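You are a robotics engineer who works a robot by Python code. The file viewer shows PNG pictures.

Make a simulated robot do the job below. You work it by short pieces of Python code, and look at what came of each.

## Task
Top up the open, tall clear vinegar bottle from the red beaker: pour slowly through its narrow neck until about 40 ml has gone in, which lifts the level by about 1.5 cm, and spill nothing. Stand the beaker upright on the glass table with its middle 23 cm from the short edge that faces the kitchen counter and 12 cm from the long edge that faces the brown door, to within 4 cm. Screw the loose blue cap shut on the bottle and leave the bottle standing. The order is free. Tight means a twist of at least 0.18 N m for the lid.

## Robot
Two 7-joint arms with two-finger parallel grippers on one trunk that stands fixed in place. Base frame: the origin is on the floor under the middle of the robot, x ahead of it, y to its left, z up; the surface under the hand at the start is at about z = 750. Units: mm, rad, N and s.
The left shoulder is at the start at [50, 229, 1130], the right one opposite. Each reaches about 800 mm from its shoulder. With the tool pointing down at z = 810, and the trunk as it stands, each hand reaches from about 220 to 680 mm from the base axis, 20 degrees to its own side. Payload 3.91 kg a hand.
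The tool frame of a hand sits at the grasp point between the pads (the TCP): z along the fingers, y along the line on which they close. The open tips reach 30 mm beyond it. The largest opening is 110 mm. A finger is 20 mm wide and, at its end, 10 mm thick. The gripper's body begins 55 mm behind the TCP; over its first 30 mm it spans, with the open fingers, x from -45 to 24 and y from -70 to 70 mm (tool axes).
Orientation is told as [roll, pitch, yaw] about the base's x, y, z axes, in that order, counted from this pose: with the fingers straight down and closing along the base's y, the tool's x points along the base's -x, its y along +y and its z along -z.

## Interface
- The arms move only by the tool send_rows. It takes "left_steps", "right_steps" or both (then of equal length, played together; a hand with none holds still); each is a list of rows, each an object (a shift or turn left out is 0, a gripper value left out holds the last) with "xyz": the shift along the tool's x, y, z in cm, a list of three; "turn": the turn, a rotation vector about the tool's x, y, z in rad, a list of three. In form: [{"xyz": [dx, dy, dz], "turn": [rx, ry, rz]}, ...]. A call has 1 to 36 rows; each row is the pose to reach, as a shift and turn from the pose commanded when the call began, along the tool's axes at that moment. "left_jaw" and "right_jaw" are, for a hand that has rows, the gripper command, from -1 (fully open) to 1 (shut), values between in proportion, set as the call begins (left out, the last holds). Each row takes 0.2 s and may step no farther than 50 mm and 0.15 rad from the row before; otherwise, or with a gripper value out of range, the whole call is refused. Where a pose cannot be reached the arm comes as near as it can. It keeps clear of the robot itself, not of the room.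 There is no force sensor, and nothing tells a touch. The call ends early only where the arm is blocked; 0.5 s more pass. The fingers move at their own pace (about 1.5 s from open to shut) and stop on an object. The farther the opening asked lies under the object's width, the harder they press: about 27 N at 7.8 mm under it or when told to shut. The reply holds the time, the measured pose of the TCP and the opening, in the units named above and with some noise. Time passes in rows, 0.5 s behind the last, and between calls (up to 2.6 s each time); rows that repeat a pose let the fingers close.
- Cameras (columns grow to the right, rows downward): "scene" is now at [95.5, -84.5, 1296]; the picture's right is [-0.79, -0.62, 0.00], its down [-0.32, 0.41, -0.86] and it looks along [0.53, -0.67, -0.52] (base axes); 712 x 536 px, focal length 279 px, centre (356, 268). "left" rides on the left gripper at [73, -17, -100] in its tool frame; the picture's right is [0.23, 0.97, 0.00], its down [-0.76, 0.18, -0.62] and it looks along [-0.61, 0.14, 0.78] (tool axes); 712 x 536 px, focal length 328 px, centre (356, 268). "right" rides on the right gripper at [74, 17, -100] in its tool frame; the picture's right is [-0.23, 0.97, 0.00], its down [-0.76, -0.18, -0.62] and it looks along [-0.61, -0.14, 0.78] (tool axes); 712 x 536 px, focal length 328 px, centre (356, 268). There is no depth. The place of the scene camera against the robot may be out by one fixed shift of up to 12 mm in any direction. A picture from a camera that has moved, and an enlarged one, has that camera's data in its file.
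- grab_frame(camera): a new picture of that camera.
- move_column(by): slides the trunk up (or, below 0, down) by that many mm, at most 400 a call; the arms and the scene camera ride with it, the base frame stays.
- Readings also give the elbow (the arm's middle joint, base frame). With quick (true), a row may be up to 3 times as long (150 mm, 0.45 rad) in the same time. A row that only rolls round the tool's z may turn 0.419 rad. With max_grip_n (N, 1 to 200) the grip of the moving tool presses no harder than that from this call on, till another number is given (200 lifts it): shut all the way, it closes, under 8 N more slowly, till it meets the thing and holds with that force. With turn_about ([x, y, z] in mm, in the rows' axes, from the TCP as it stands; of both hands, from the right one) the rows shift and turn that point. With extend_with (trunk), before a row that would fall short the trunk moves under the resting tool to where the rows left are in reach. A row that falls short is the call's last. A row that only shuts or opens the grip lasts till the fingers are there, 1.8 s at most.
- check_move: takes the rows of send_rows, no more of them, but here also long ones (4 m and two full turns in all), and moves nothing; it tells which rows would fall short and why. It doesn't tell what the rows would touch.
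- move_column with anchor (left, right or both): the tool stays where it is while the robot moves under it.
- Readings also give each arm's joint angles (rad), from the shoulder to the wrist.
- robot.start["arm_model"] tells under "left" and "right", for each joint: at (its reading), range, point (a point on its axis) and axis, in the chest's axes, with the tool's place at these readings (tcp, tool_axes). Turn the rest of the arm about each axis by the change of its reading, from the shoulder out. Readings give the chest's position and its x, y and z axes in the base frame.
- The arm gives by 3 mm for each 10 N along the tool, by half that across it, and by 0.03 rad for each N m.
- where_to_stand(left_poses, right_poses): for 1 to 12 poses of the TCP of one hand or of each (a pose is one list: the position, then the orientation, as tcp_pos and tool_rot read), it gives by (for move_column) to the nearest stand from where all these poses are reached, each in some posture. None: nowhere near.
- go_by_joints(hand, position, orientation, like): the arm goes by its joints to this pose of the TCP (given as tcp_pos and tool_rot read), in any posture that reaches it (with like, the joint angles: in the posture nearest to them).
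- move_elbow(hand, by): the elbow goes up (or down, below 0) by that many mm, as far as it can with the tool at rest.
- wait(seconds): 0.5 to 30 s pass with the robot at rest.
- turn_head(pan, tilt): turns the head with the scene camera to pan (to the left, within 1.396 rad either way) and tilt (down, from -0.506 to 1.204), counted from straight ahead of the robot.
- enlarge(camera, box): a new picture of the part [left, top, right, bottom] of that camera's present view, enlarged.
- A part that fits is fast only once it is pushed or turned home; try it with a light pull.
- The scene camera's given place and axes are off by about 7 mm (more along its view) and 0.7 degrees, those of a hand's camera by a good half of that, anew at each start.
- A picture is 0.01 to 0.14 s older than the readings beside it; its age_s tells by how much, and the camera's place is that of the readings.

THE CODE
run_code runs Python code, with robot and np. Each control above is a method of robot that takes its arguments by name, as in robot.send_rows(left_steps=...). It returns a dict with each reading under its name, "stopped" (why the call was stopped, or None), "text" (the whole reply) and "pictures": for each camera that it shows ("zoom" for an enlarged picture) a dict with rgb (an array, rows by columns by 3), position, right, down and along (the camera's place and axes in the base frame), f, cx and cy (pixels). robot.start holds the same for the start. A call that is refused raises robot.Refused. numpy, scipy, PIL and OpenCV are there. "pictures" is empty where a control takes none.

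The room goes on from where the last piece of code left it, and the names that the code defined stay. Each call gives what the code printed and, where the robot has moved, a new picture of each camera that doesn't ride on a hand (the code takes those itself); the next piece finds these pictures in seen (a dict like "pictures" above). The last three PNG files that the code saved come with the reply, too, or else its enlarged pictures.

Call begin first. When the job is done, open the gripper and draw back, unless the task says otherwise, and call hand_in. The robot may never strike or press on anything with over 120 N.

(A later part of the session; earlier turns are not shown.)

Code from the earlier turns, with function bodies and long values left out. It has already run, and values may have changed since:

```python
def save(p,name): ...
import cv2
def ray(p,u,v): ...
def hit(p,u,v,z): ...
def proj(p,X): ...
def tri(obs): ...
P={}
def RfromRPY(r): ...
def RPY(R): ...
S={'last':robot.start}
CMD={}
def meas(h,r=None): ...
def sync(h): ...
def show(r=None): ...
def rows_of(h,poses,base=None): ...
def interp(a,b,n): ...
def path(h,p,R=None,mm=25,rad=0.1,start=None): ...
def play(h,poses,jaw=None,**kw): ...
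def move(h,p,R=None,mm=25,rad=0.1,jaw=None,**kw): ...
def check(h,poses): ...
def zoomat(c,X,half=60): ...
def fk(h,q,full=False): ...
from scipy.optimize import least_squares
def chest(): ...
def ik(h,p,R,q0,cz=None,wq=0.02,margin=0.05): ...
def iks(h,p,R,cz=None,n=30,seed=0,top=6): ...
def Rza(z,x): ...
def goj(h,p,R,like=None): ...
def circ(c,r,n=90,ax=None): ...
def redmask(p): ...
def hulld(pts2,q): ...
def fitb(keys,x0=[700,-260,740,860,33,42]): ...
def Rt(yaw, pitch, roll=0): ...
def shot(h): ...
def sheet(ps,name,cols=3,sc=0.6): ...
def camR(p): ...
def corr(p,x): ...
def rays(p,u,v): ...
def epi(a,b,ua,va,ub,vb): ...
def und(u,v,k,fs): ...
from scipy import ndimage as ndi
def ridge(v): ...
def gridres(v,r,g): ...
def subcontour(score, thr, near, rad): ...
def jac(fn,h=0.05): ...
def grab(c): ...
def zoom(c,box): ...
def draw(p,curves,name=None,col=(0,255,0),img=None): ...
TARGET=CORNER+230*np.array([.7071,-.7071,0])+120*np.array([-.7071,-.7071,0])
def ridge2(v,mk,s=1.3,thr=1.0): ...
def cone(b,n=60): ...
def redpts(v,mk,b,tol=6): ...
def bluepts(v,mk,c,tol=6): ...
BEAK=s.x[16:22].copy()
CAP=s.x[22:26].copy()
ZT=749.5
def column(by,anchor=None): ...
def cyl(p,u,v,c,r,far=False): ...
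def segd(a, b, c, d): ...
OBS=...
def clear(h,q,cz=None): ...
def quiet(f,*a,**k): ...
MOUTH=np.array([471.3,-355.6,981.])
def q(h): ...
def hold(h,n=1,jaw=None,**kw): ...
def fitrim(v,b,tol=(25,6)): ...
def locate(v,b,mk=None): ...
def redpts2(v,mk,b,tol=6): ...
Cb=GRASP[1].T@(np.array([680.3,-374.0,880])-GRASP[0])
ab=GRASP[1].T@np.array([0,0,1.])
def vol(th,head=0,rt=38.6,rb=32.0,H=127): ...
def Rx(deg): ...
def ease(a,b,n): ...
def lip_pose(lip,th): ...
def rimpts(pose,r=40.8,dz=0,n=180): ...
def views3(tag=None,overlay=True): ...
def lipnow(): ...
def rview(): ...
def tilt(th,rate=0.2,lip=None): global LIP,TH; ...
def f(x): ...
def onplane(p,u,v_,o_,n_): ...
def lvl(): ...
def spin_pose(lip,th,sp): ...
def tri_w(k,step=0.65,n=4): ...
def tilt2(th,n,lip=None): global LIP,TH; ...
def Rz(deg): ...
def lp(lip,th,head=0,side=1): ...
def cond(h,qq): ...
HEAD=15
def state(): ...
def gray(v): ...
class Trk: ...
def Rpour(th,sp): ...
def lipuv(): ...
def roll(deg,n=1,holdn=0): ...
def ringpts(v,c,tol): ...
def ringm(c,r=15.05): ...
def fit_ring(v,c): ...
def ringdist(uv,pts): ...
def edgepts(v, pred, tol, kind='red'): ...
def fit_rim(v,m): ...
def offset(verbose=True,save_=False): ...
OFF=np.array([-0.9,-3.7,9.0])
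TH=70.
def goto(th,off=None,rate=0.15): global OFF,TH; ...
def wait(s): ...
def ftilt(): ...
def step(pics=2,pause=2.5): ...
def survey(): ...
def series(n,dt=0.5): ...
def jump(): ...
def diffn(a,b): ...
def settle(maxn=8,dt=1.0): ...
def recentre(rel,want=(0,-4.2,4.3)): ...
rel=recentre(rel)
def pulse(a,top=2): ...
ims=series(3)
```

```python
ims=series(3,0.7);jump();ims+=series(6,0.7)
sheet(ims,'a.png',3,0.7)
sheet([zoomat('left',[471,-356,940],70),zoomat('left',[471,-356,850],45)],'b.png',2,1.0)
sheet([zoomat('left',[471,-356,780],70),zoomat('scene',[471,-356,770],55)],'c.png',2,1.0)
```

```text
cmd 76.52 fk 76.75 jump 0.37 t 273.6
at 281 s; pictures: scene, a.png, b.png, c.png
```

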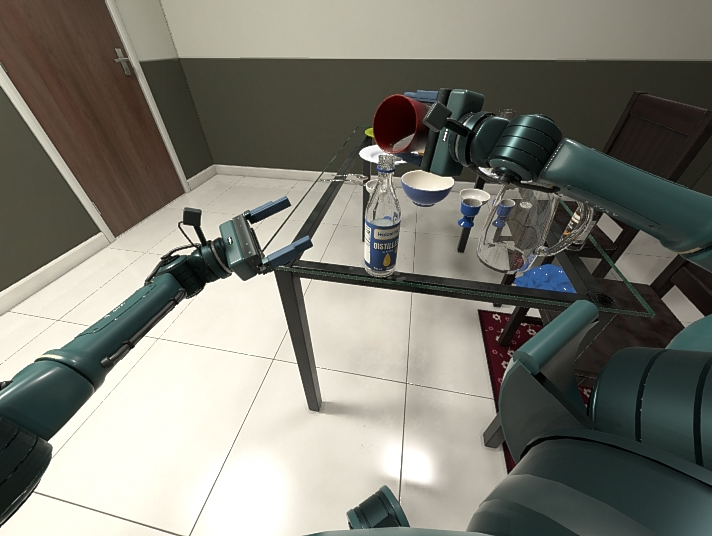

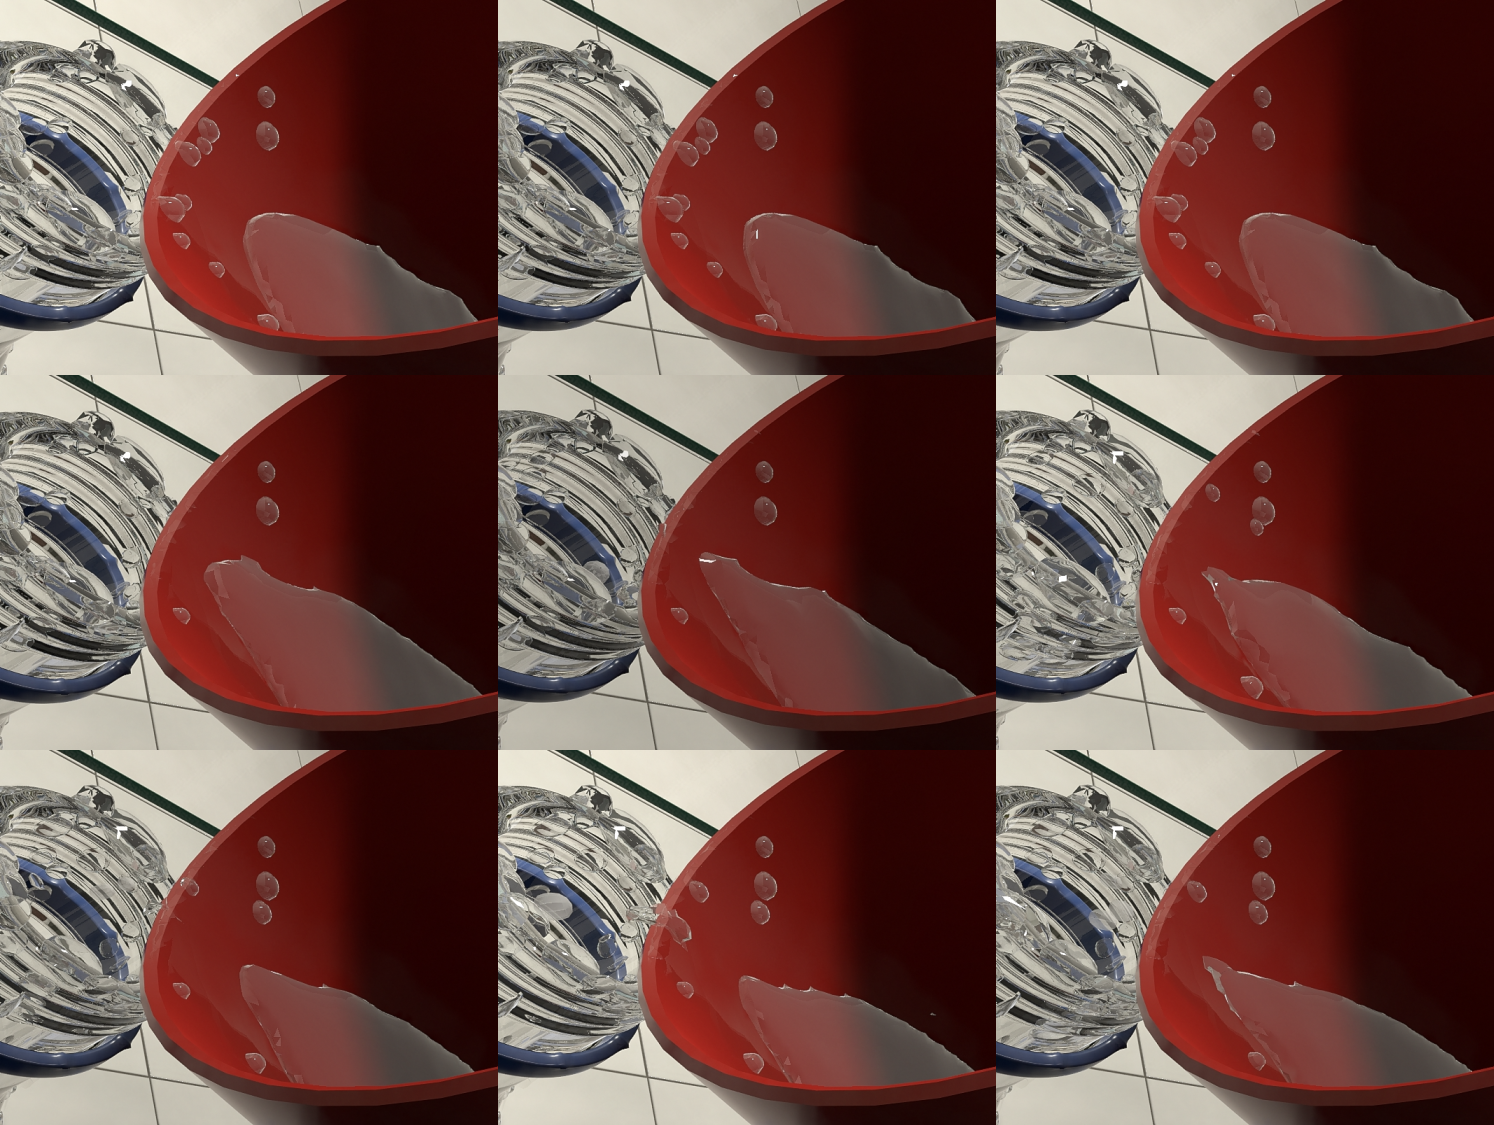

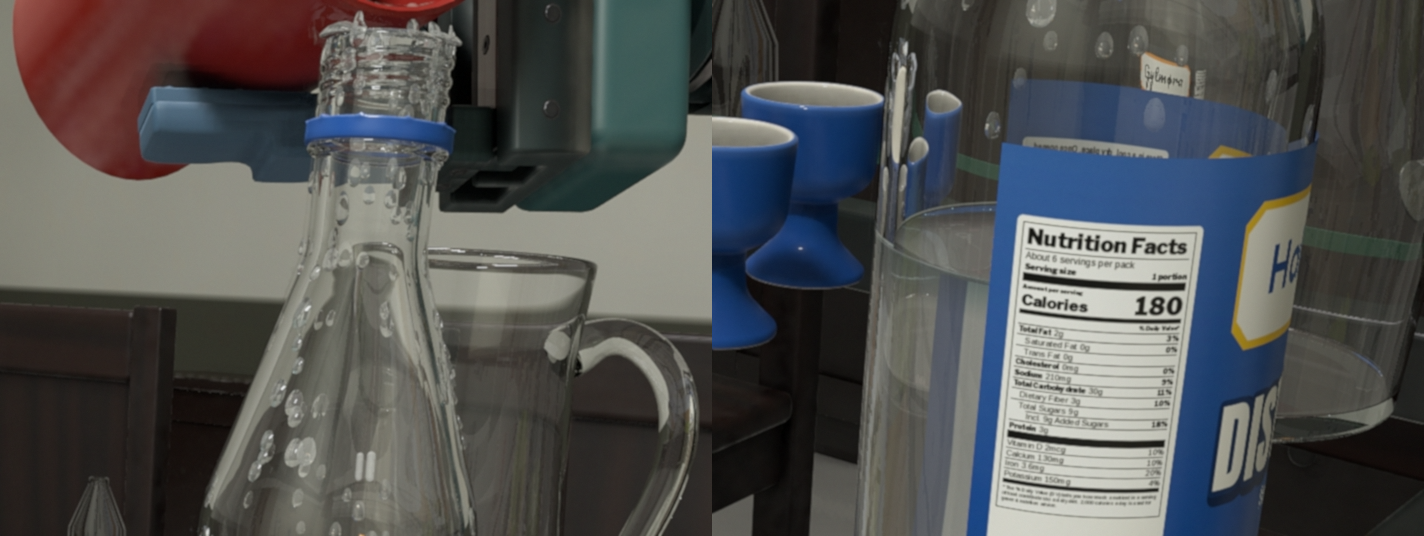

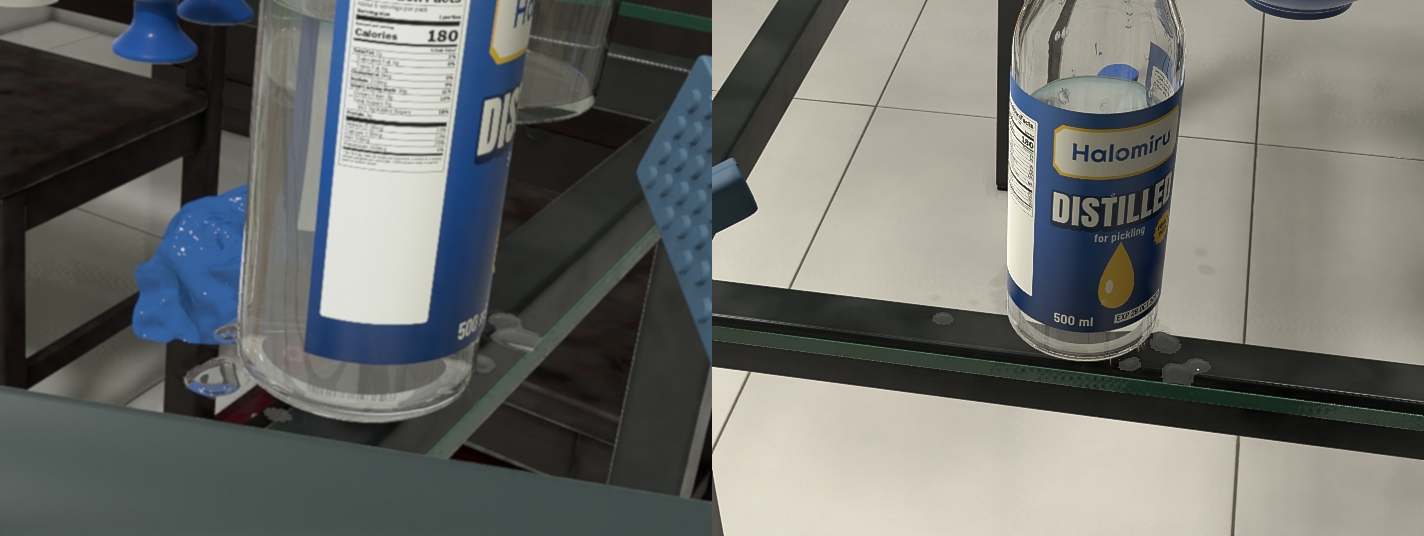

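```python
OFF=OFF+[-1.0,0,-0.6]
ims=[]
for k in range(2):
    jump();ims+=series(3,2.2)
sheet(ims,'a.png',3,0.7)
rel=offset(False)
sheet([zoomat('left',[471,-356,940],70),zoomat('left',[471,-356,850],45)],'b.png',2,1.0)
sheet([zoomat('left',[471,-356,780],70),zoomat('scene',[471,-356,770],55)],'c.png',2,1.0)
```

```text
cmd 76.94 fk 77.3 jump 0.62 t 285.6
cmd 77.5 fk 77.74 jump 0.44 t 295.3
lip-mouth (across, along, up) [-1.2 -5.3  4.5] tilt 77.74
at 307 s; pictures: scene, a.png, b.png, c.png
```

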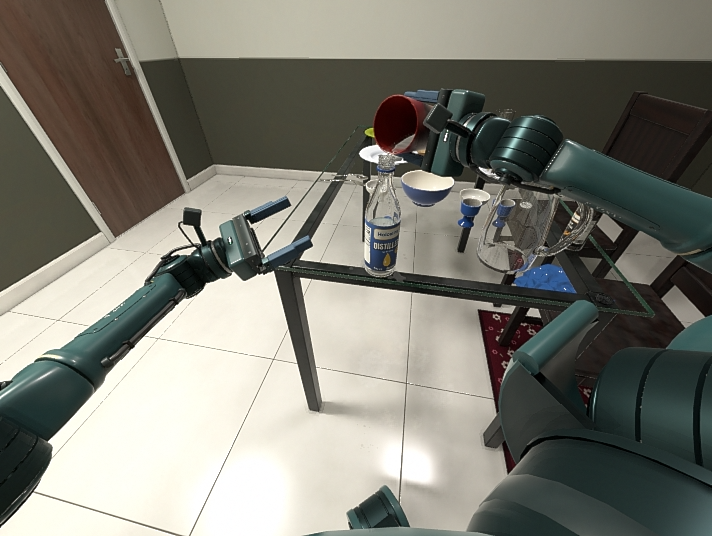

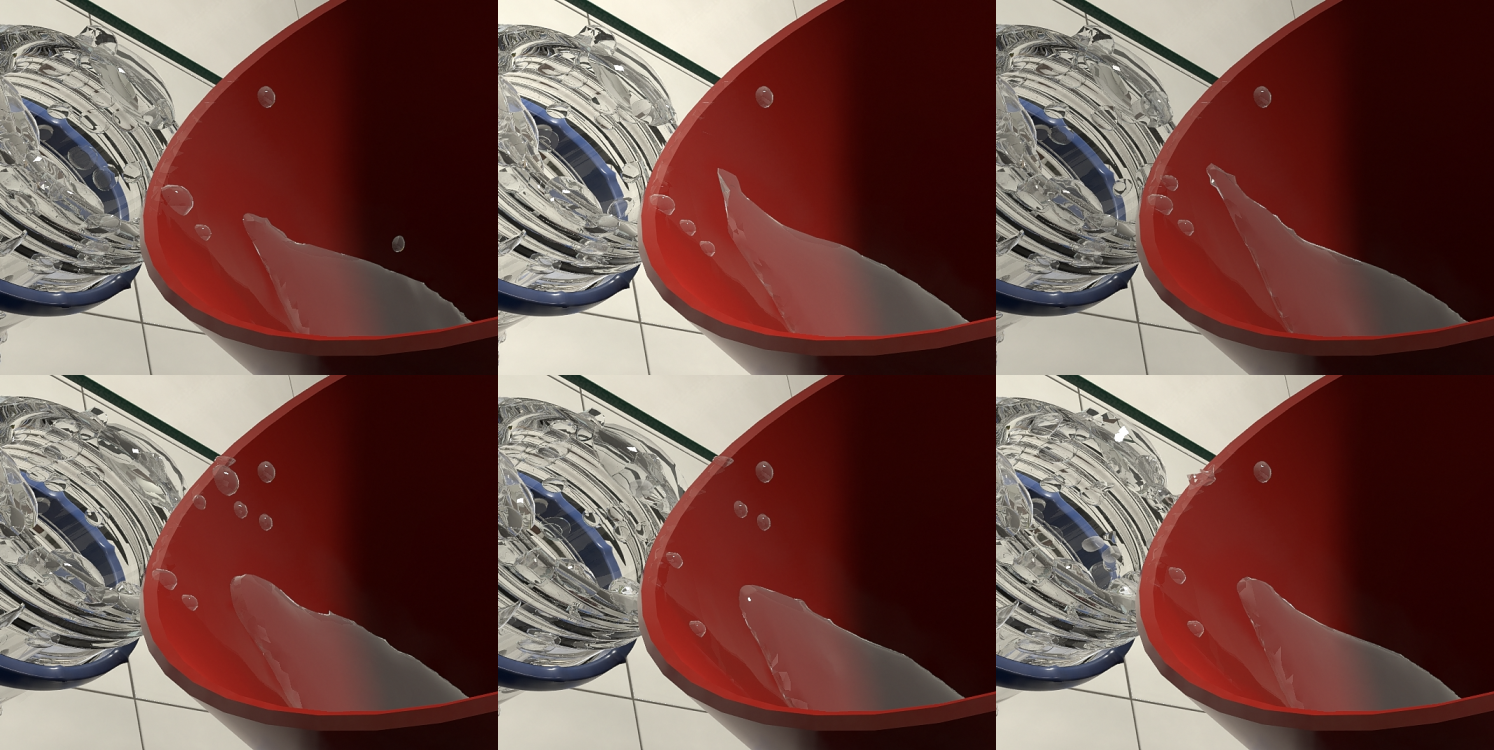

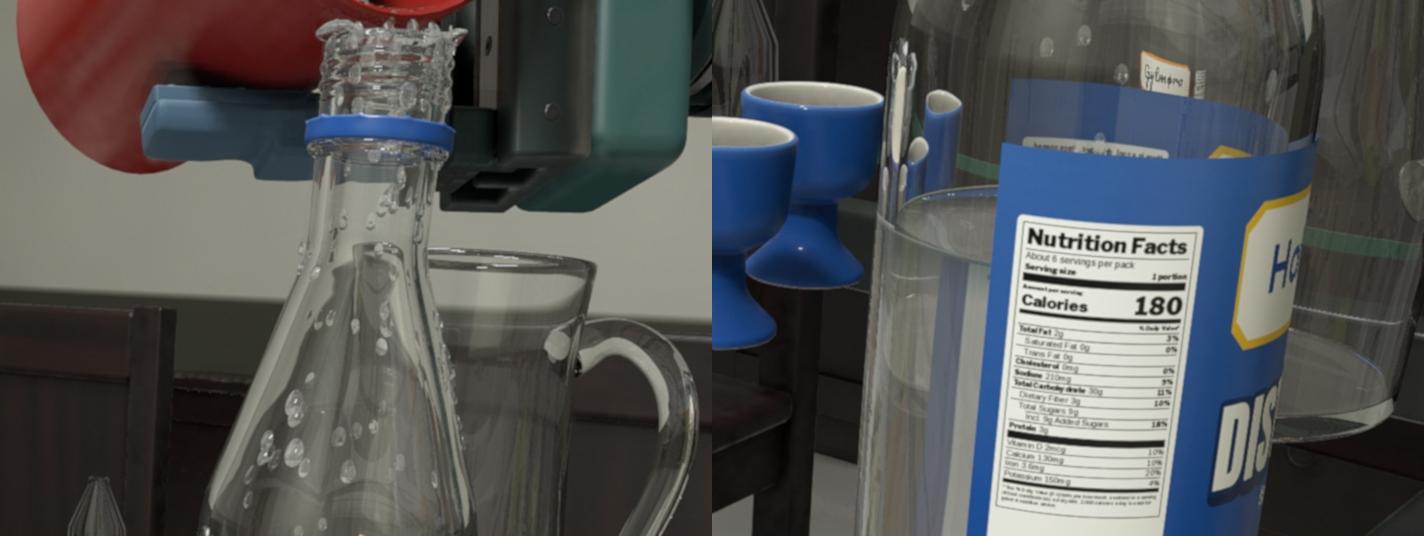

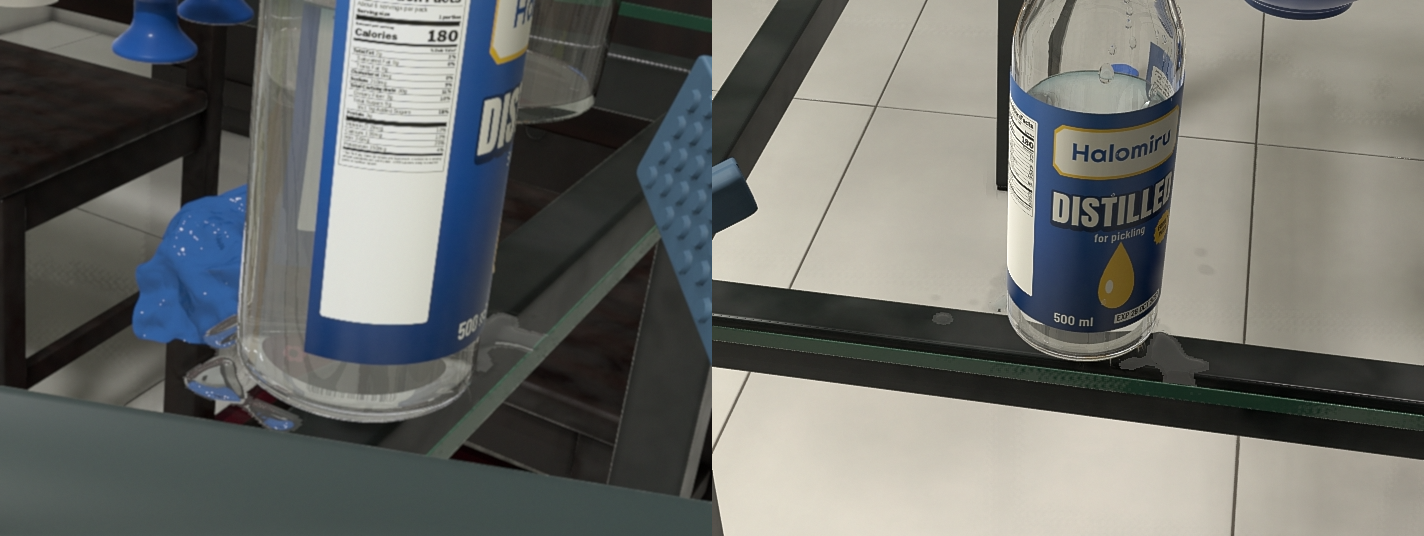

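```python
goto(74.0,OFF+[0.5,0.8,1.2],rate=0.5);wait(6)
a=zoomat('left',[471,-356,850],45);P['lvD']=a
sheet([P['lvA'],a],'a.png',2,1.0)
sheet([zoomat('left',[471,-356,780],70),zoomat('scene',[471,-356,770],55)],'b.png',2,1.0)
sheet([zoomat('left',MOUTH+[0,0,0],45),zoom('right',[20,50,260,230])],'c.png',2,1.0)
```

```text
at 317 s; pictures: scene, a.png, b.png, c.png
```

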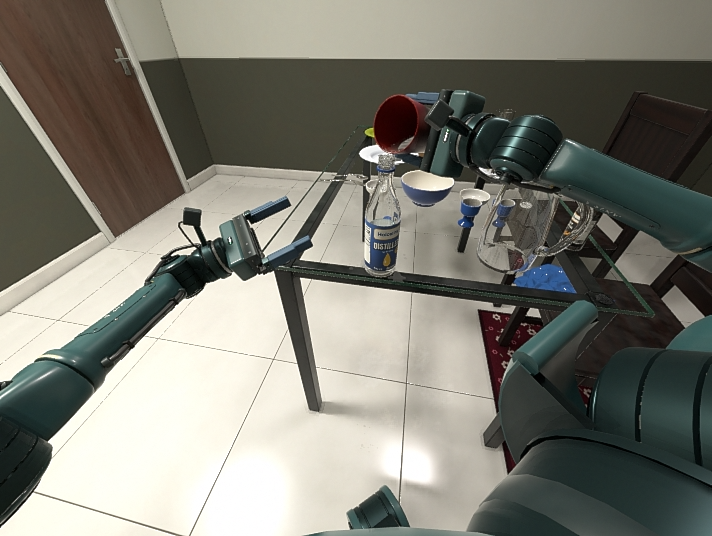

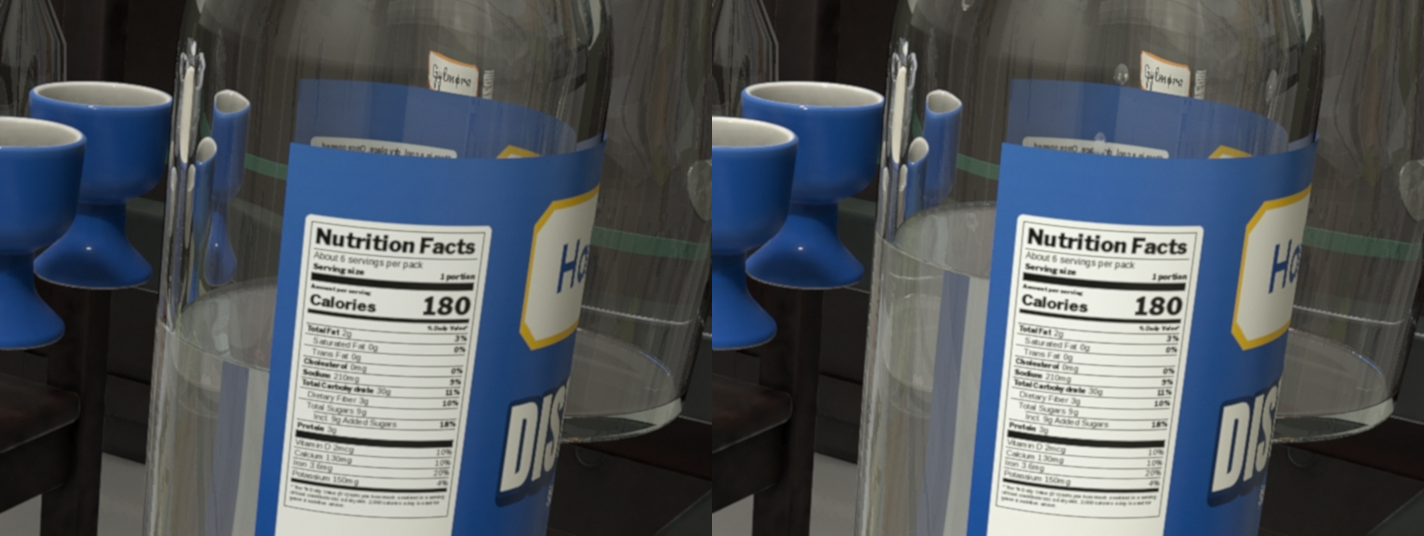

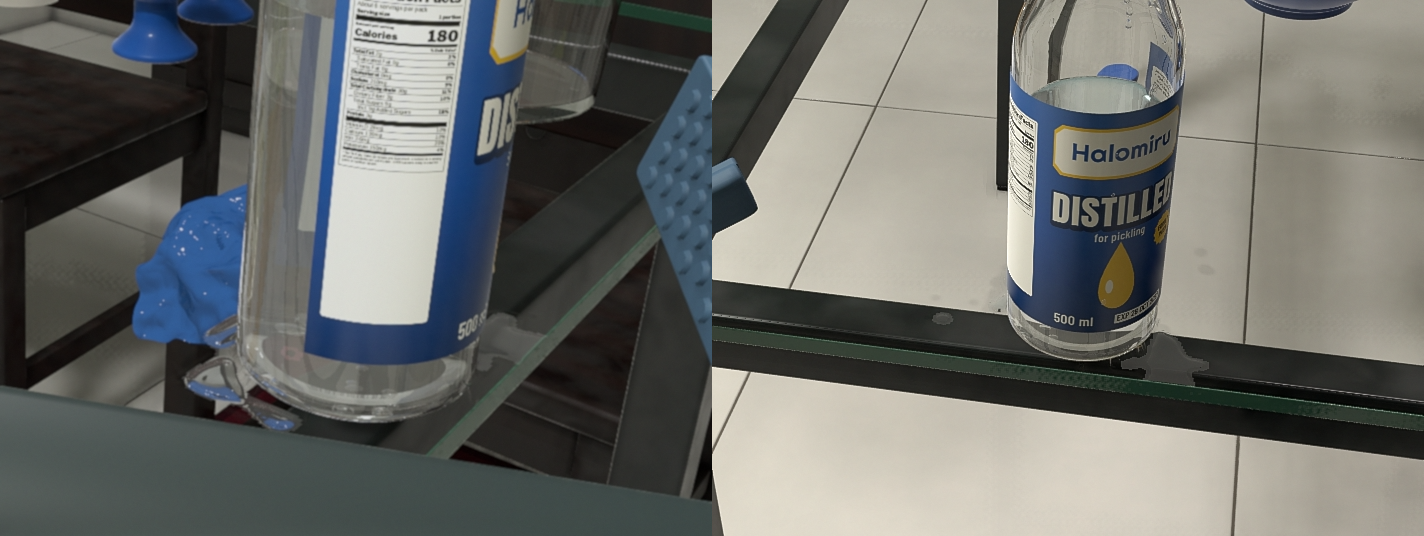

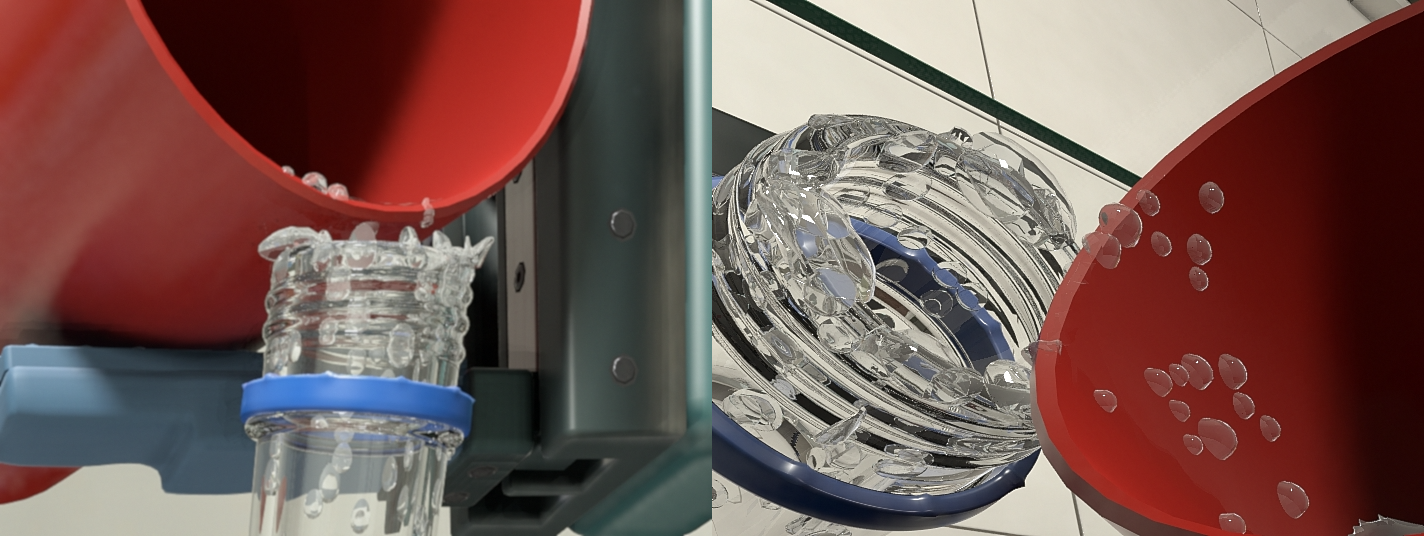

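```python
p=P['lvA'];z0=cyl(p,270,371,MOUTH,30)[2];z1=cyl(p,276,279,MOUTH,30)[2];print(z0,z1,z1-z0,(z1-z0)*40/15)
print('far edge',cyl(p,275,279,MOUTH,29,True)[2],cyl(p,283,204,MOUTH,29,True)[2])
goto(66,[0,-2,15],rate=0.8);goto(50,[0,-2,35],rate=1.3);wait(1.0)
goto(30,[0,-8,85],rate=1.5)
print(clear('right',q('right')),CMD['right'][0])
b=(np.array([500,-460,1110.]),Rt(0,15))
pa=ease(CMD['right'],b,16);r=check('right',pa)
if 'every row' in r['text']: play('right',pa)
show();save(grab('right'),'a.png')
```

```text
840.3590155020004 854.0846396551473 13.725624153146896 36.60166440839172
far edge 840.3138864996725 853.3102021297719
{'bottle': (47, 'body'), 'pitcher': (97, 'fore'), 'bowl': (280, 'body'), 'table': (190, 'upper')} [ 485.16441763 -425.3743422  1037.68799729]
every row is in reach
t 330.2 stopped None chest [0.3, 1.0, 984.3]
  left [539.6, -190.1, 875.3] [-2.605, 1.244, -1.186] open 109.9 q [1.183, -0.143, -1.279, 0.574, -0.106, 1.124, -2.049] elb [332.5, 165.5, 872.9]
  right [499.8, -461.6, 1109.9] [0.007, 1.309, -3.132] open 75.8 q [2.443, 1.543, -1.868, 1.866, -1.84, 0.88, 0.421] elb [71.6, -541.1, 1004.2]
at 330 s; pictures: scene, a.png
```

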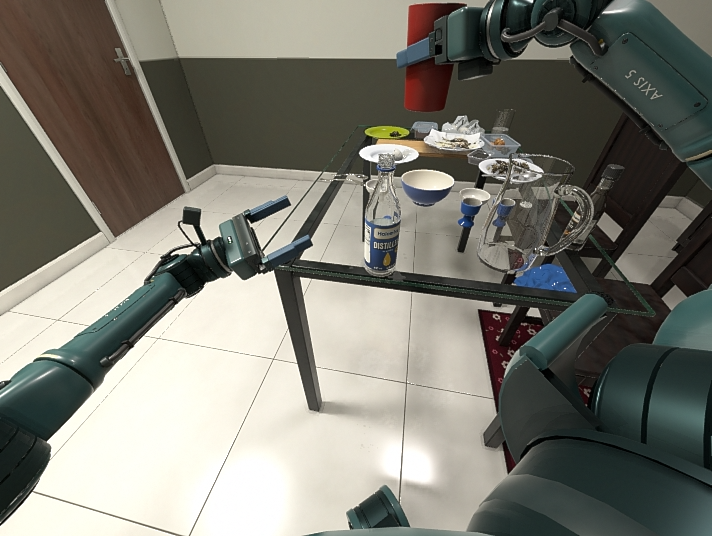

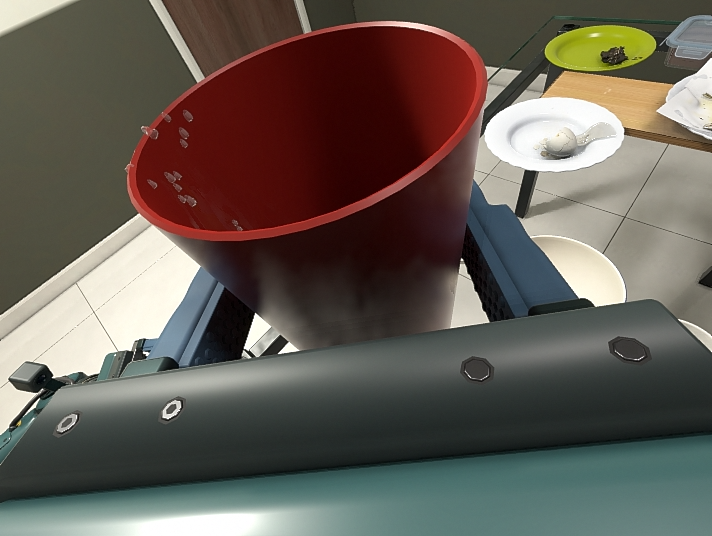

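```python
ok=move('left',[480,-60,930],Rt(-85,0,0)) and move('left',[470,170,950],Rt(-45,10,0))
Rp=Rt(-66,15)
def place_pose(xy,dz): return (np.array([xy[0],xy[1],880+dz])-Rp@Cb,Rp)
TG=TARGET[:2].copy();print(place_pose(TG,0)[0])
mid=(np.array([660,-360,1104.]),Rt(-62,15))
pa=ease(CMD['right'],mid,20);pb=interp(mid,place_pose(TG,170),6);pc=interp(pb[-1],place_pose(TG,0),8)
r=check('right',pa+pb+pc)
if ok and 'every row' in r['text']:
    play('right',pa);print(clear('right',q('right')))
    play('right',ease(mid,place_pose(TG,170),10));print(clear('right',q('right')))
show()
o=quiet(iks,'right',*place_pose(TG,0),n=30);print(sorted([(clear('right',qq)['bottle'][0],el.round().tolist()) for _,qq,el,wr in o]))
qq,e,el,wr=ik('right',*place_pose(TG,0),q('right'));print(e,el,clear('right',qq))
```

```text
[ 722.14371863 -375.64854239  824.00944083]
every row is in reach
{'bottle': (129, 'body'), 'pitcher': (215, 'upper'), 'bowl': (363, 'body'), 'table': (314, 'upper')}
{'bottle': (66, 'fore'), 'pitcher': (229, 'upper'), 'bowl': (280, 'body'), 'table': (211, 'body')}
t 341.2 stopped None chest [-0.3, -0.1, 986.1]
  left [469.1, 169.0, 950.7] [0.025, 1.392, 2.383] open 109.9 q [2.229, 1.279, -2.309, 2.262, -0.016, -0.124, -1.454] elb [140.1, 521.6, 1036.2]
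  right [723.0, -378.0, 994.4] [-0.016, 1.315, 1.975] open 75.9 q [1.785, 0.188, -2.082, 0.51, -2.377, 1.405, 1.566] elb [354.0, -270.4, 1043.5]
[(43, [353.0, -246.0, 922.0]), (45, [352.0, -242.0, 914.0]), (45, [356.0, -246.0, 936.0]), (46, [356.0, -245.0, 939.0]), (51, [349.0, -233.0, 905.0]), (51, [349.0, -232.0, 904.0]), (60, [348.0, -219.0, 901.0]), (62, [348.0, -215.0, 901.0]), (67, [348.0, -206.0, 904.0]), (71, [349.0, -199.0, 908.0]), (73, [357.0, -202.0, 951.0]), (73, [357.0, -201.0, 951.0]), (76, [355.0, -194.0, 942.0]), (76, [355.0, -194.0, 942.0]), (76, [355.0, -194.0, 942.0]), (76, [355.0, -194.0, 942.0])]
0.060547491157210705 [ 357.06381807 -242.50371237  943.11354583] {'bottle': (47, 'fore'), 'pitcher': (237, 'upper'), 'bowl': (215, 'body'), 'table': (42, 'body')}
at 341 s; pictures: scene
```

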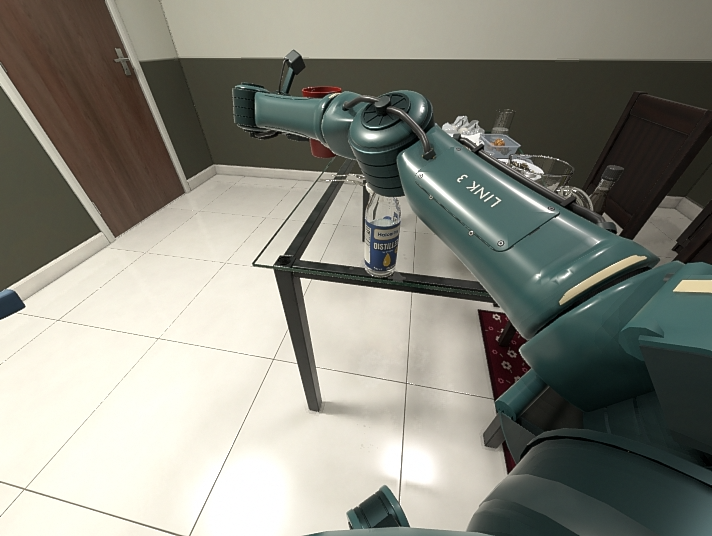

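```python
for dz,mm in((80,15),(25,10),(6,5),(1.5,2),(-1,1.2)):
    ok=move('right',*place_pose(TG,dz),mm=mm);m=meas('right')
    print(dz,ok,(m[0]+m[1]@Cb).round(1),np.degrees(np.arccos((m[1]@ab)[2])).round(2),clear('right',q('right'))['bottle'],S['last']['chest position'],q('right')[3])
    if not ok:break
v=grab('right');save(v,'a.png')
save(zoomat('left',[723,-380,810],70),'b.png')
```

```text
80 True [ 725.3 -382.9  960.3] 0.5 (41, 'fore') [-0.3, -0.1, 986.1] 0.536
25 True [ 724.8 -381.8  905.4] 0.38 (44, 'fore') [-0.4, -0.1, 986.1] 0.421
6 True [ 724.1 -382.9  887.6] 0.41 (43, 'fore') [-0.4, -0.2, 986.1] 0.354
1.5 True [ 723.9 -382.5  880.4] 0.37 (44, 'fore') [-0.3, -0.1, 986.1] 0.326
-1 True [ 723.9 -382.3  880.7] 0.38 (45, 'fore') [-0.5, 0.0, 986.1] 0.316
at 347 s; pictures: scene, a.png, b.png
```

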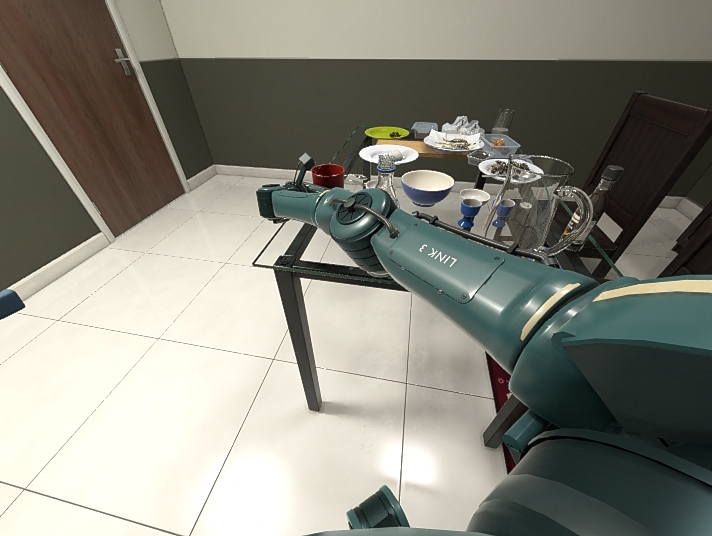

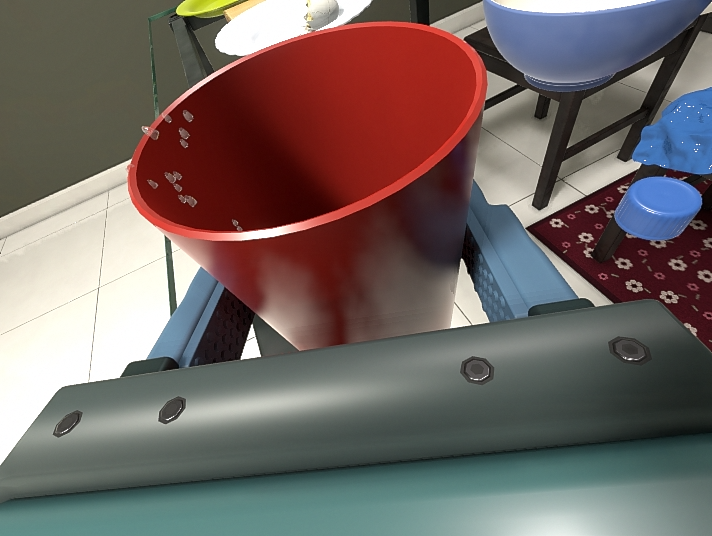

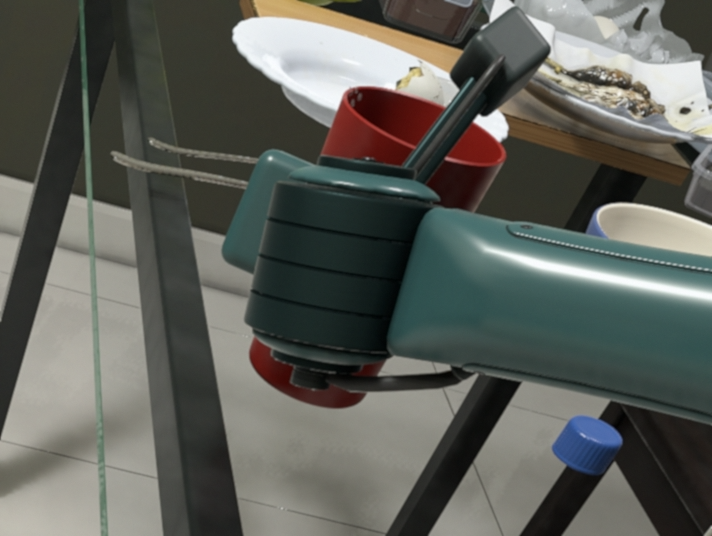

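```python
hold('right',3,jaw=1-2*82/110);hold('right',2,jaw=-1);print(S['last']['right_opening'])
B3=BEAK.copy();B3[:2]=TG;B3[5]=32
p0=CMD['right'][0].copy()
for back in(30,85):
    move('right',p0-Rp[:,2]*back,Rp,mm=10);v=grab('right');print(locate(v,B3),clear('right',q('right'))['bottle'])
move('right',p0-Rp[:,2]*85+[0,0,170],Rp,mm=20);print(clear('right',q('right'))['bottle'])
v=grab('right');print(locate(v,B3));draw(v,[cone(B3,150)],'a.png');show()
```

```text
109.8
(array([ 728.09087793, -384.4851735 ,  879.98914973,   40.8       ,  749.42299704,   32.        ]), np.float64(1.14), 349) (47, 'fore')
(array([ 725.93952916, -382.62775681,  879.98914973,   40.8       ,  749.42299704,   32.        ]), np.float64(0.59), 326) (65, 'upper')
(105, 'fore')
(array([ 725.69287409, -381.82668727,  879.98914973,   40.8       ,  749.42299704,   32.        ]), np.float64(0.12), 141)
t 354.3 stopped None chest [-0.3, -0.1, 986.0]
  left [469.1, 169.0, 950.8] [0.025, 1.393, 2.383] open 109.9 q [2.229, 1.279, -2.309, 2.262, -0.016, -0.122, -1.454] elb [138.8, 523.3, 1037.8]
  right [689.4, -302.7, 1016.0] [-0.014, 1.314, 1.978] open 109.8 q [1.897, 0.187, -2.073, 0.808, -2.344, 1.646, 1.672] elb [345.4, -267.3, 1076.5]
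at 354 s; pictures: scene, a.png
```

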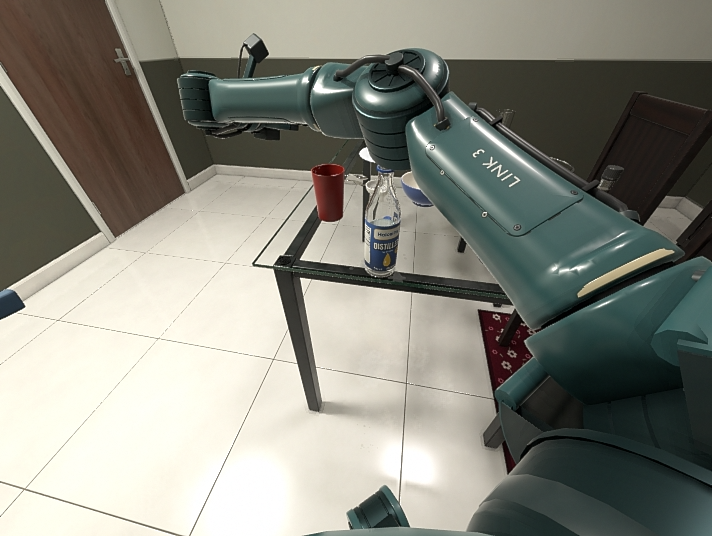

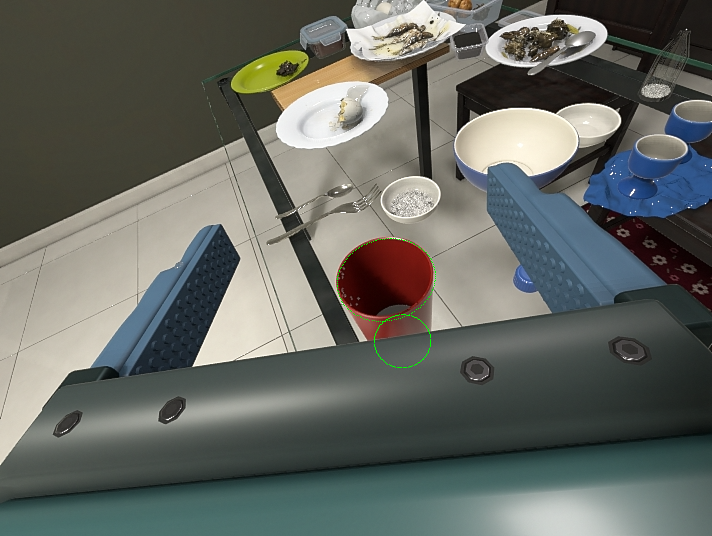

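```python
OBS['beaker']=[([725.7,-382,780],[725.7,-382,860],45)]
OBS['eggcup']=[([482,-660,770],[482,-660,790],30)]
def mincl(c): return min((v[0],k,v[1]) for k,v in c.items() if k!='table')
for cz in(986,1080):
  for yaw in(-25,-10,5):
    for pit in(70,60):
        R_=Rt(yaw,pit);p_=np.array([601.7,-487.6,756])-R_[:,2]*30
        o=quiet(iks,'right',p_,R_,cz=cz,n=16)
        if not o:print(cz,yaw,pit,'none');continue
        c=sorted([(mincl(clear('right',qq,cz)),el.round().tolist()) for _,qq,el,wr in o])
        qq,e,el,wr=ik('right',p_,R_,q('right'),cz=cz)
        print(cz,yaw,pit,'worst',c[0],'best',c[-1],'| near',round(e),mincl(clear('right',qq,cz)),el.round(),qq.round(2))
for cz in(940,986):
  for yaw in(-70,-78,-86):
    for z,pit in((850,0),(860,8)):
        o=quiet(iks,'left',[471,-356,z],Rt(yaw,pit),cz=cz,n=14)
        print('L',cz,yaw,z,pit,[(round(mg,2),qq.round(2).tolist()) for mg,qq,el,wr in o[:1]])
```

```text
986 -25 70 worst ((-54, 'bottle', 'fore'), [360.0, -212.0, 993.0]) best ((31, 'bottle', 'wrist'), [253.0, -449.0, 1070.0]) | near 0 (31, 'bottle', 'wrist') [ 238. -475. 1012.] [ 1.75  0.97 -1.97  1.14 -1.58  1.1   0.63]
986 -25 60 worst ((-39, 'bottle', 'fore'), [350.0, -210.0, 1065.0]) best ((5, 'bottle', 'wrist'), [232.0, -415.0, 817.0]) | near 0 (0, 'bottle', 'wrist') [ 214. -491. 1017.] [ 1.81  1.06 -2.07  1.35 -1.79  0.94  0.85]
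986 -10 70 worst ((-24, 'bottle', 'fore'), [354.0, -244.0, 1047.0]) best ((41, 'bottle', 'body'), [246.0, -456.0, 1067.0]) | near 0 (37, 'pitcher', 'fore') [ 232. -479. 1015.] [ 1.78  0.99 -2.01  1.12 -1.45  1.04  0.29]
986 -10 60 worst ((-15, 'bottle', 'fore'), [347.0, -241.0, 1077.0]) best ((26, 'bottle', 'body'), [232.0, -409.0, 810.0]) | near 0 (22, 'bottle', 'wrist') [ 203. -497. 1019.] [ 1.85  1.1  -2.13  1.32 -1.6   0.83  0.45]
986 5 70 worst ((-33, 'bottle', 'fore'), [358.0, -246.0, 949.0]) best ((36, 'bowl', 'body'), [247.0, -455.0, 1067.0]) | near 0 (30, 'pitcher', 'fore') [ 231. -479. 1016.] [ 1.79  0.99 -2.04  1.06 -1.29  1.03 -0.08]
986 5 60 worst ((-21, 'bottle', 'fore'), [357.0, -228.0, 943.0]) best ((30, 'bottle', 'fore'), [262.0, -365.0, 805.0]) | near 0 (13, 'pitcher', 'fore') [ 200. -499. 1019.] [ 1.86  1.11 -2.15  1.25 -1.33  0.79 -0.02]
1080 -25 70 worst ((-42, 'bottle', 'fore'), [356.0, -222.0, 1028.0]) best ((31, 'bottle', 'wrist'), [235.0, -464.0, 995.0]) | near 0 (30, 'bottle', 'wrist') [ 253. -464. 1072.] [ 1.57  0.91 -2.02  1.06 -1.56  0.89  0.65]
1080 -25 60 worst ((-27, 'bottle', 'fore'), [359.0, -234.0, 1111.0]) best ((5, 'bottle', 'wrist'), [214.0, -394.0, 874.0]) | near 0 (0, 'bottle', 'wrist') [ 236. -478. 1081.] [ 1.64  0.98 -2.15  1.26 -1.83  0.72  0.95]
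1080 -10 70 worst ((-7, 'bottle', 'fore'), [359.0, -261.0, 1090.0]) best ((41, 'bottle', 'body'), [235.0, -474.0, 1030.0]) | near 0 (41, 'bottle', 'body') [ 249. -468. 1074.] [ 1.59  0.93 -2.06  1.04 -1.4   0.83  0.27]
1080 -10 60 worst ((-2, 'bottle', 'fore'), [355.0, -266.0, 1121.0]) best ((25, 'bottle', 'wrist'), [201.0, -425.0, 892.0]) | near 0 (22, 'bottle', 'wrist') [ 228. -483. 1087.] [ 1.68  1.01 -2.23  1.23 -1.57  0.58  0.5 ]
1080 5 70 worst ((-24, 'bottle', 'fore'), [342.0, -257.0, 980.0]) best ((36, 'bowl', 'body'), [243.0, -472.0, 1058.0]) | near 0 (36, 'bowl', 'body') [ 248. -468. 1073.] [ 1.59  0.93 -2.08  0.97 -1.21  0.83 -0.14]
1080 5 60 worst ((19, 'bottle', 'fore'), [351.0, -294.0, 1117.0]) best ((32, 'bottle', 'body'), [240.0, -353.0, 868.0]) | near 0 (32, 'bottle', 'body') [ 225. -485. 1085.] [ 1.67  1.02 -2.24  1.15 -1.2   0.55 -0.1 ]
L 940 -70 850 0 [(np.float64(0.05), [1.1, -0.35, -1.27, 1.05, 0.55, -0.16, -2.75])]
L 940 -70 860 8 [(np.float64(0.05), [1.2, -0.35, -1.27, 1.07, 0.75, -0.34, -2.84])]
L 940 -78 850 0 [(np.float64(0.07), [1.43, -0.33, -1.72, 0.96, 1.16, 0.17, -2.78])]
L 940 -78 860 8 [(np.float64(0.05), [1.64, -0.35, -1.89, 0.99, 1.26, 0.12, -2.59])]
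L 940 -86 850 0 [(np.float64(0.05), [1.36, -0.35, -1.58, 0.83, 0.06, 0.33, -1.84])]
L 940 -86 860 8 [(np.float64(0.05), [1.5, -0.35, -1.68, 0.85, -0.12, 0.29, -1.48])]
L 986 -70 850 0 [(np.float64(0.05), [1.06, -0.35, -1.35, 0.98, 0.13, -0.06, -2.32])]
L 986 -70 860 8 [(np.float64(0.05), [1.12, -0.35, -1.32, 1.03, 0.72, -0.25, -2.87])]
L 986 -78 850 0 [(np.float64(0.05), [1.32, -0.35, -1.73, 0.88, 0.99, 0.22, -2.71])]
L 986 -78 860 8 [(np.float64(0.07), [1.31, -0.33, -1.56, 0.93, -0.96, 0.11, -0.88])]
L 986 -86 850 0 []
L 986 -86 860 8 []
at 354 s; pictures: none, as the robot has not moved
```

```python
Rc=Rt(-10,70);capc=np.array([601.7,-487.6,756.])
ok=move('right',[640,-380,1080],Rt(-30,50))
column(95,'both')
Gc=capc-Rc[:,2]*30
pa=path('right',Gc+[0,0,250],Rc,mm=1000,rad=3);pb=path('right',Gc,Rc,mm=1000,rad=3,start=pa[-1])
r=check('right',pa+pb)
if 'every row' in r['text']:
    move('right',Gc+[0,0,250],Rc,jaw=1-2*60/110);print(clear('right',q('right')))
    for dz in(150,80,0):
        qq,e,el,wr=ik('right',Gc+[0,0,dz],Rc,q('right'));print(dz,e,el.round(),clear('right',qq))
show();v=grab('right');draw(v,[circ(CAP[:3],14.5)],'a.png')
```

```text
left cmd-meas [ 1.2  1.  -0.3]
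right cmd-meas [0.5 2.1 0.2]
every row is in reach
{'bottle': (126, 'body'), 'pitcher': (151, 'upper'), 'bowl': (244, 'body'), 'beaker': (214, 'body'), 'eggcup': (279, 'body'), 'table': (316, 'body')}
150 0.005895480137974127 [ 227. -482. 1111.] {'bottle': (65, 'body'), 'pitcher': (114, 'fore'), 'bowl': (157, 'body'), 'beaker': (139, 'body'), 'eggcup': (192, 'body'), 'table': (216, 'body')}
80 0.06084479076017779 [ 230. -482. 1087.] {'bottle': (51, 'body'), 'pitcher': (81, 'fore'), 'bowl': (101, 'body'), 'beaker': (100, 'body'), 'eggcup': (138, 'body'), 'table': (146, 'body')}
0 0.00539057978536066 [ 242. -472. 1057.] {'bottle': (41, 'body'), 'pitcher': (53, 'fore'), 'bowl': (51, 'body'), 'beaker': (74, 'cam'), 'eggcup': (91, 'body'), 'table': (66, 'body')}
t 360.5 stopped None chest [0.5, 0.5, 1079.6]
  left [468.9, 169.0, 950.7] [0.024, 1.394, 2.382] open 109.9 q [1.319, 1.307, -1.649, 2.206, -0.517, -0.147, -1.271] elb [147.1, 524.9, 1055.5]
  right [593.1, -488.2, 1034.4] [0.004, 0.353, 2.967] open 59.6 q [1.944, 0.951, -1.761, 1.005, -1.531, 1.44, 0.22] elb [235.3, -471.3, 1146.8]
at 360 s; pictures: scene, a.png
```

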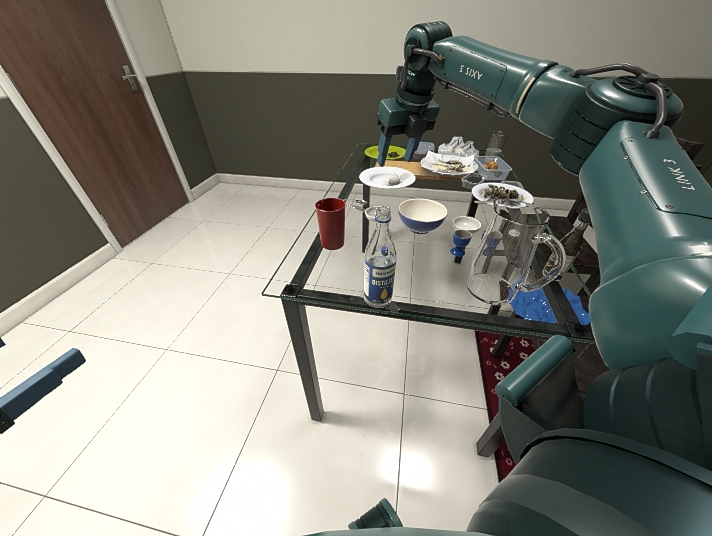

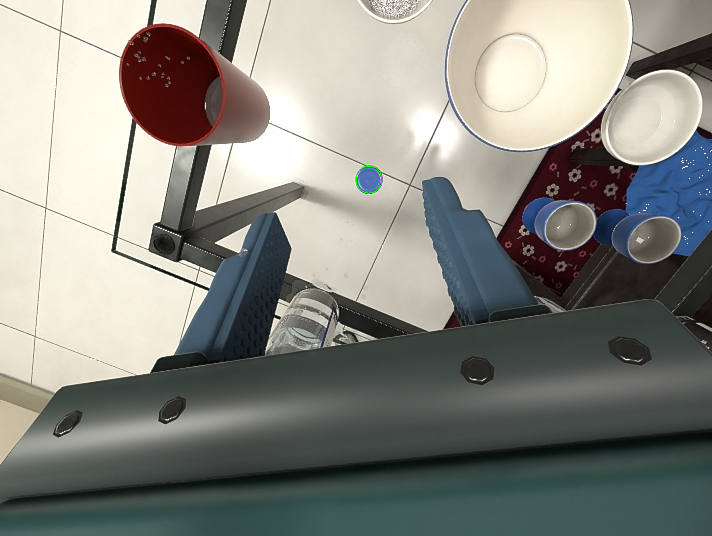

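```python
def capm(c,r=14.6,h=17.3): return np.array([c[0],c[1],ZT+h,r,ZT,r])
def capfit(v,c,free=False):
    c=np.array(c[:2],float);px=v['f']/np.linalg.norm(np.r_[c,760]-v['position']);x=np.r_[c,14.6,17.3]
    for tol in(6,2,1):
        im=v['rgb'].astype(float);sc=im[...,2]-im[...,0];mx=ndi.maximum_filter(sc,7);mn=ndi.minimum_filter(sc,7)
        full=proj(v,cone(capm(x[:2],x[2],x[3]),90));pts=subcontour(sc-(mx+mn)/2+1e-3,0,full.mean(0),400);ii=pts.astype(int)
        pts=pts[(mx[ii[:,1],ii[:,0]]>40)&(mn[ii[:,1],ii[:,0]]<14)];pts=pts[np.abs(hulld(full,pts))<tol*px]
        if len(pts)<20:return None
        def f(y): return np.r_[hulld(proj(v,cone(capm(y[:2],y[2],y[3]),90)),pts)/px,(y[2]-14.6)*(0.3 if free else 30),(y[3]-17.3)*(1 if free else 30)]
        s=least_squares(f,x,jac=jac(f,0.02),loss='soft_l1',f_scale=0.2);x=s.x
    return x.round(2),len(pts)
for dz in(160,90,40):
    ok=move('right',Gc+[0,0,dz],Rc,mm=18);c=clear('right',q('right'))
    v=zoomat('right',[601.7,-487.6,760],60);print(dz,ok,mincl(c),capfit(v,CAP,True),S['last']['right_elbow'])
    if not ok or mincl(c)[0]<25:break
draw(v,[cone(capm(CAP),150)],'a.png');save(grab('right'),'b.png')
```

```text
160 True (71, 'bottle', 'body') (array([ 601.46, -485.89,   15.91,    0.14]), 729) [227.1, -481.9, 1114.3]
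90 True (57, 'bottle', 'body') (array([ 599.67, -486.64,   16.07,    2.24]), 962) [229.5, -480.4, 1093.8]
40 True (44, 'bottle', 'body') (array([ 601.09, -488.28,   14.74,   19.59]), 1228) [235.5, -480.2, 1071.0]
at 364 s; pictures: scene, a.png, b.png
```

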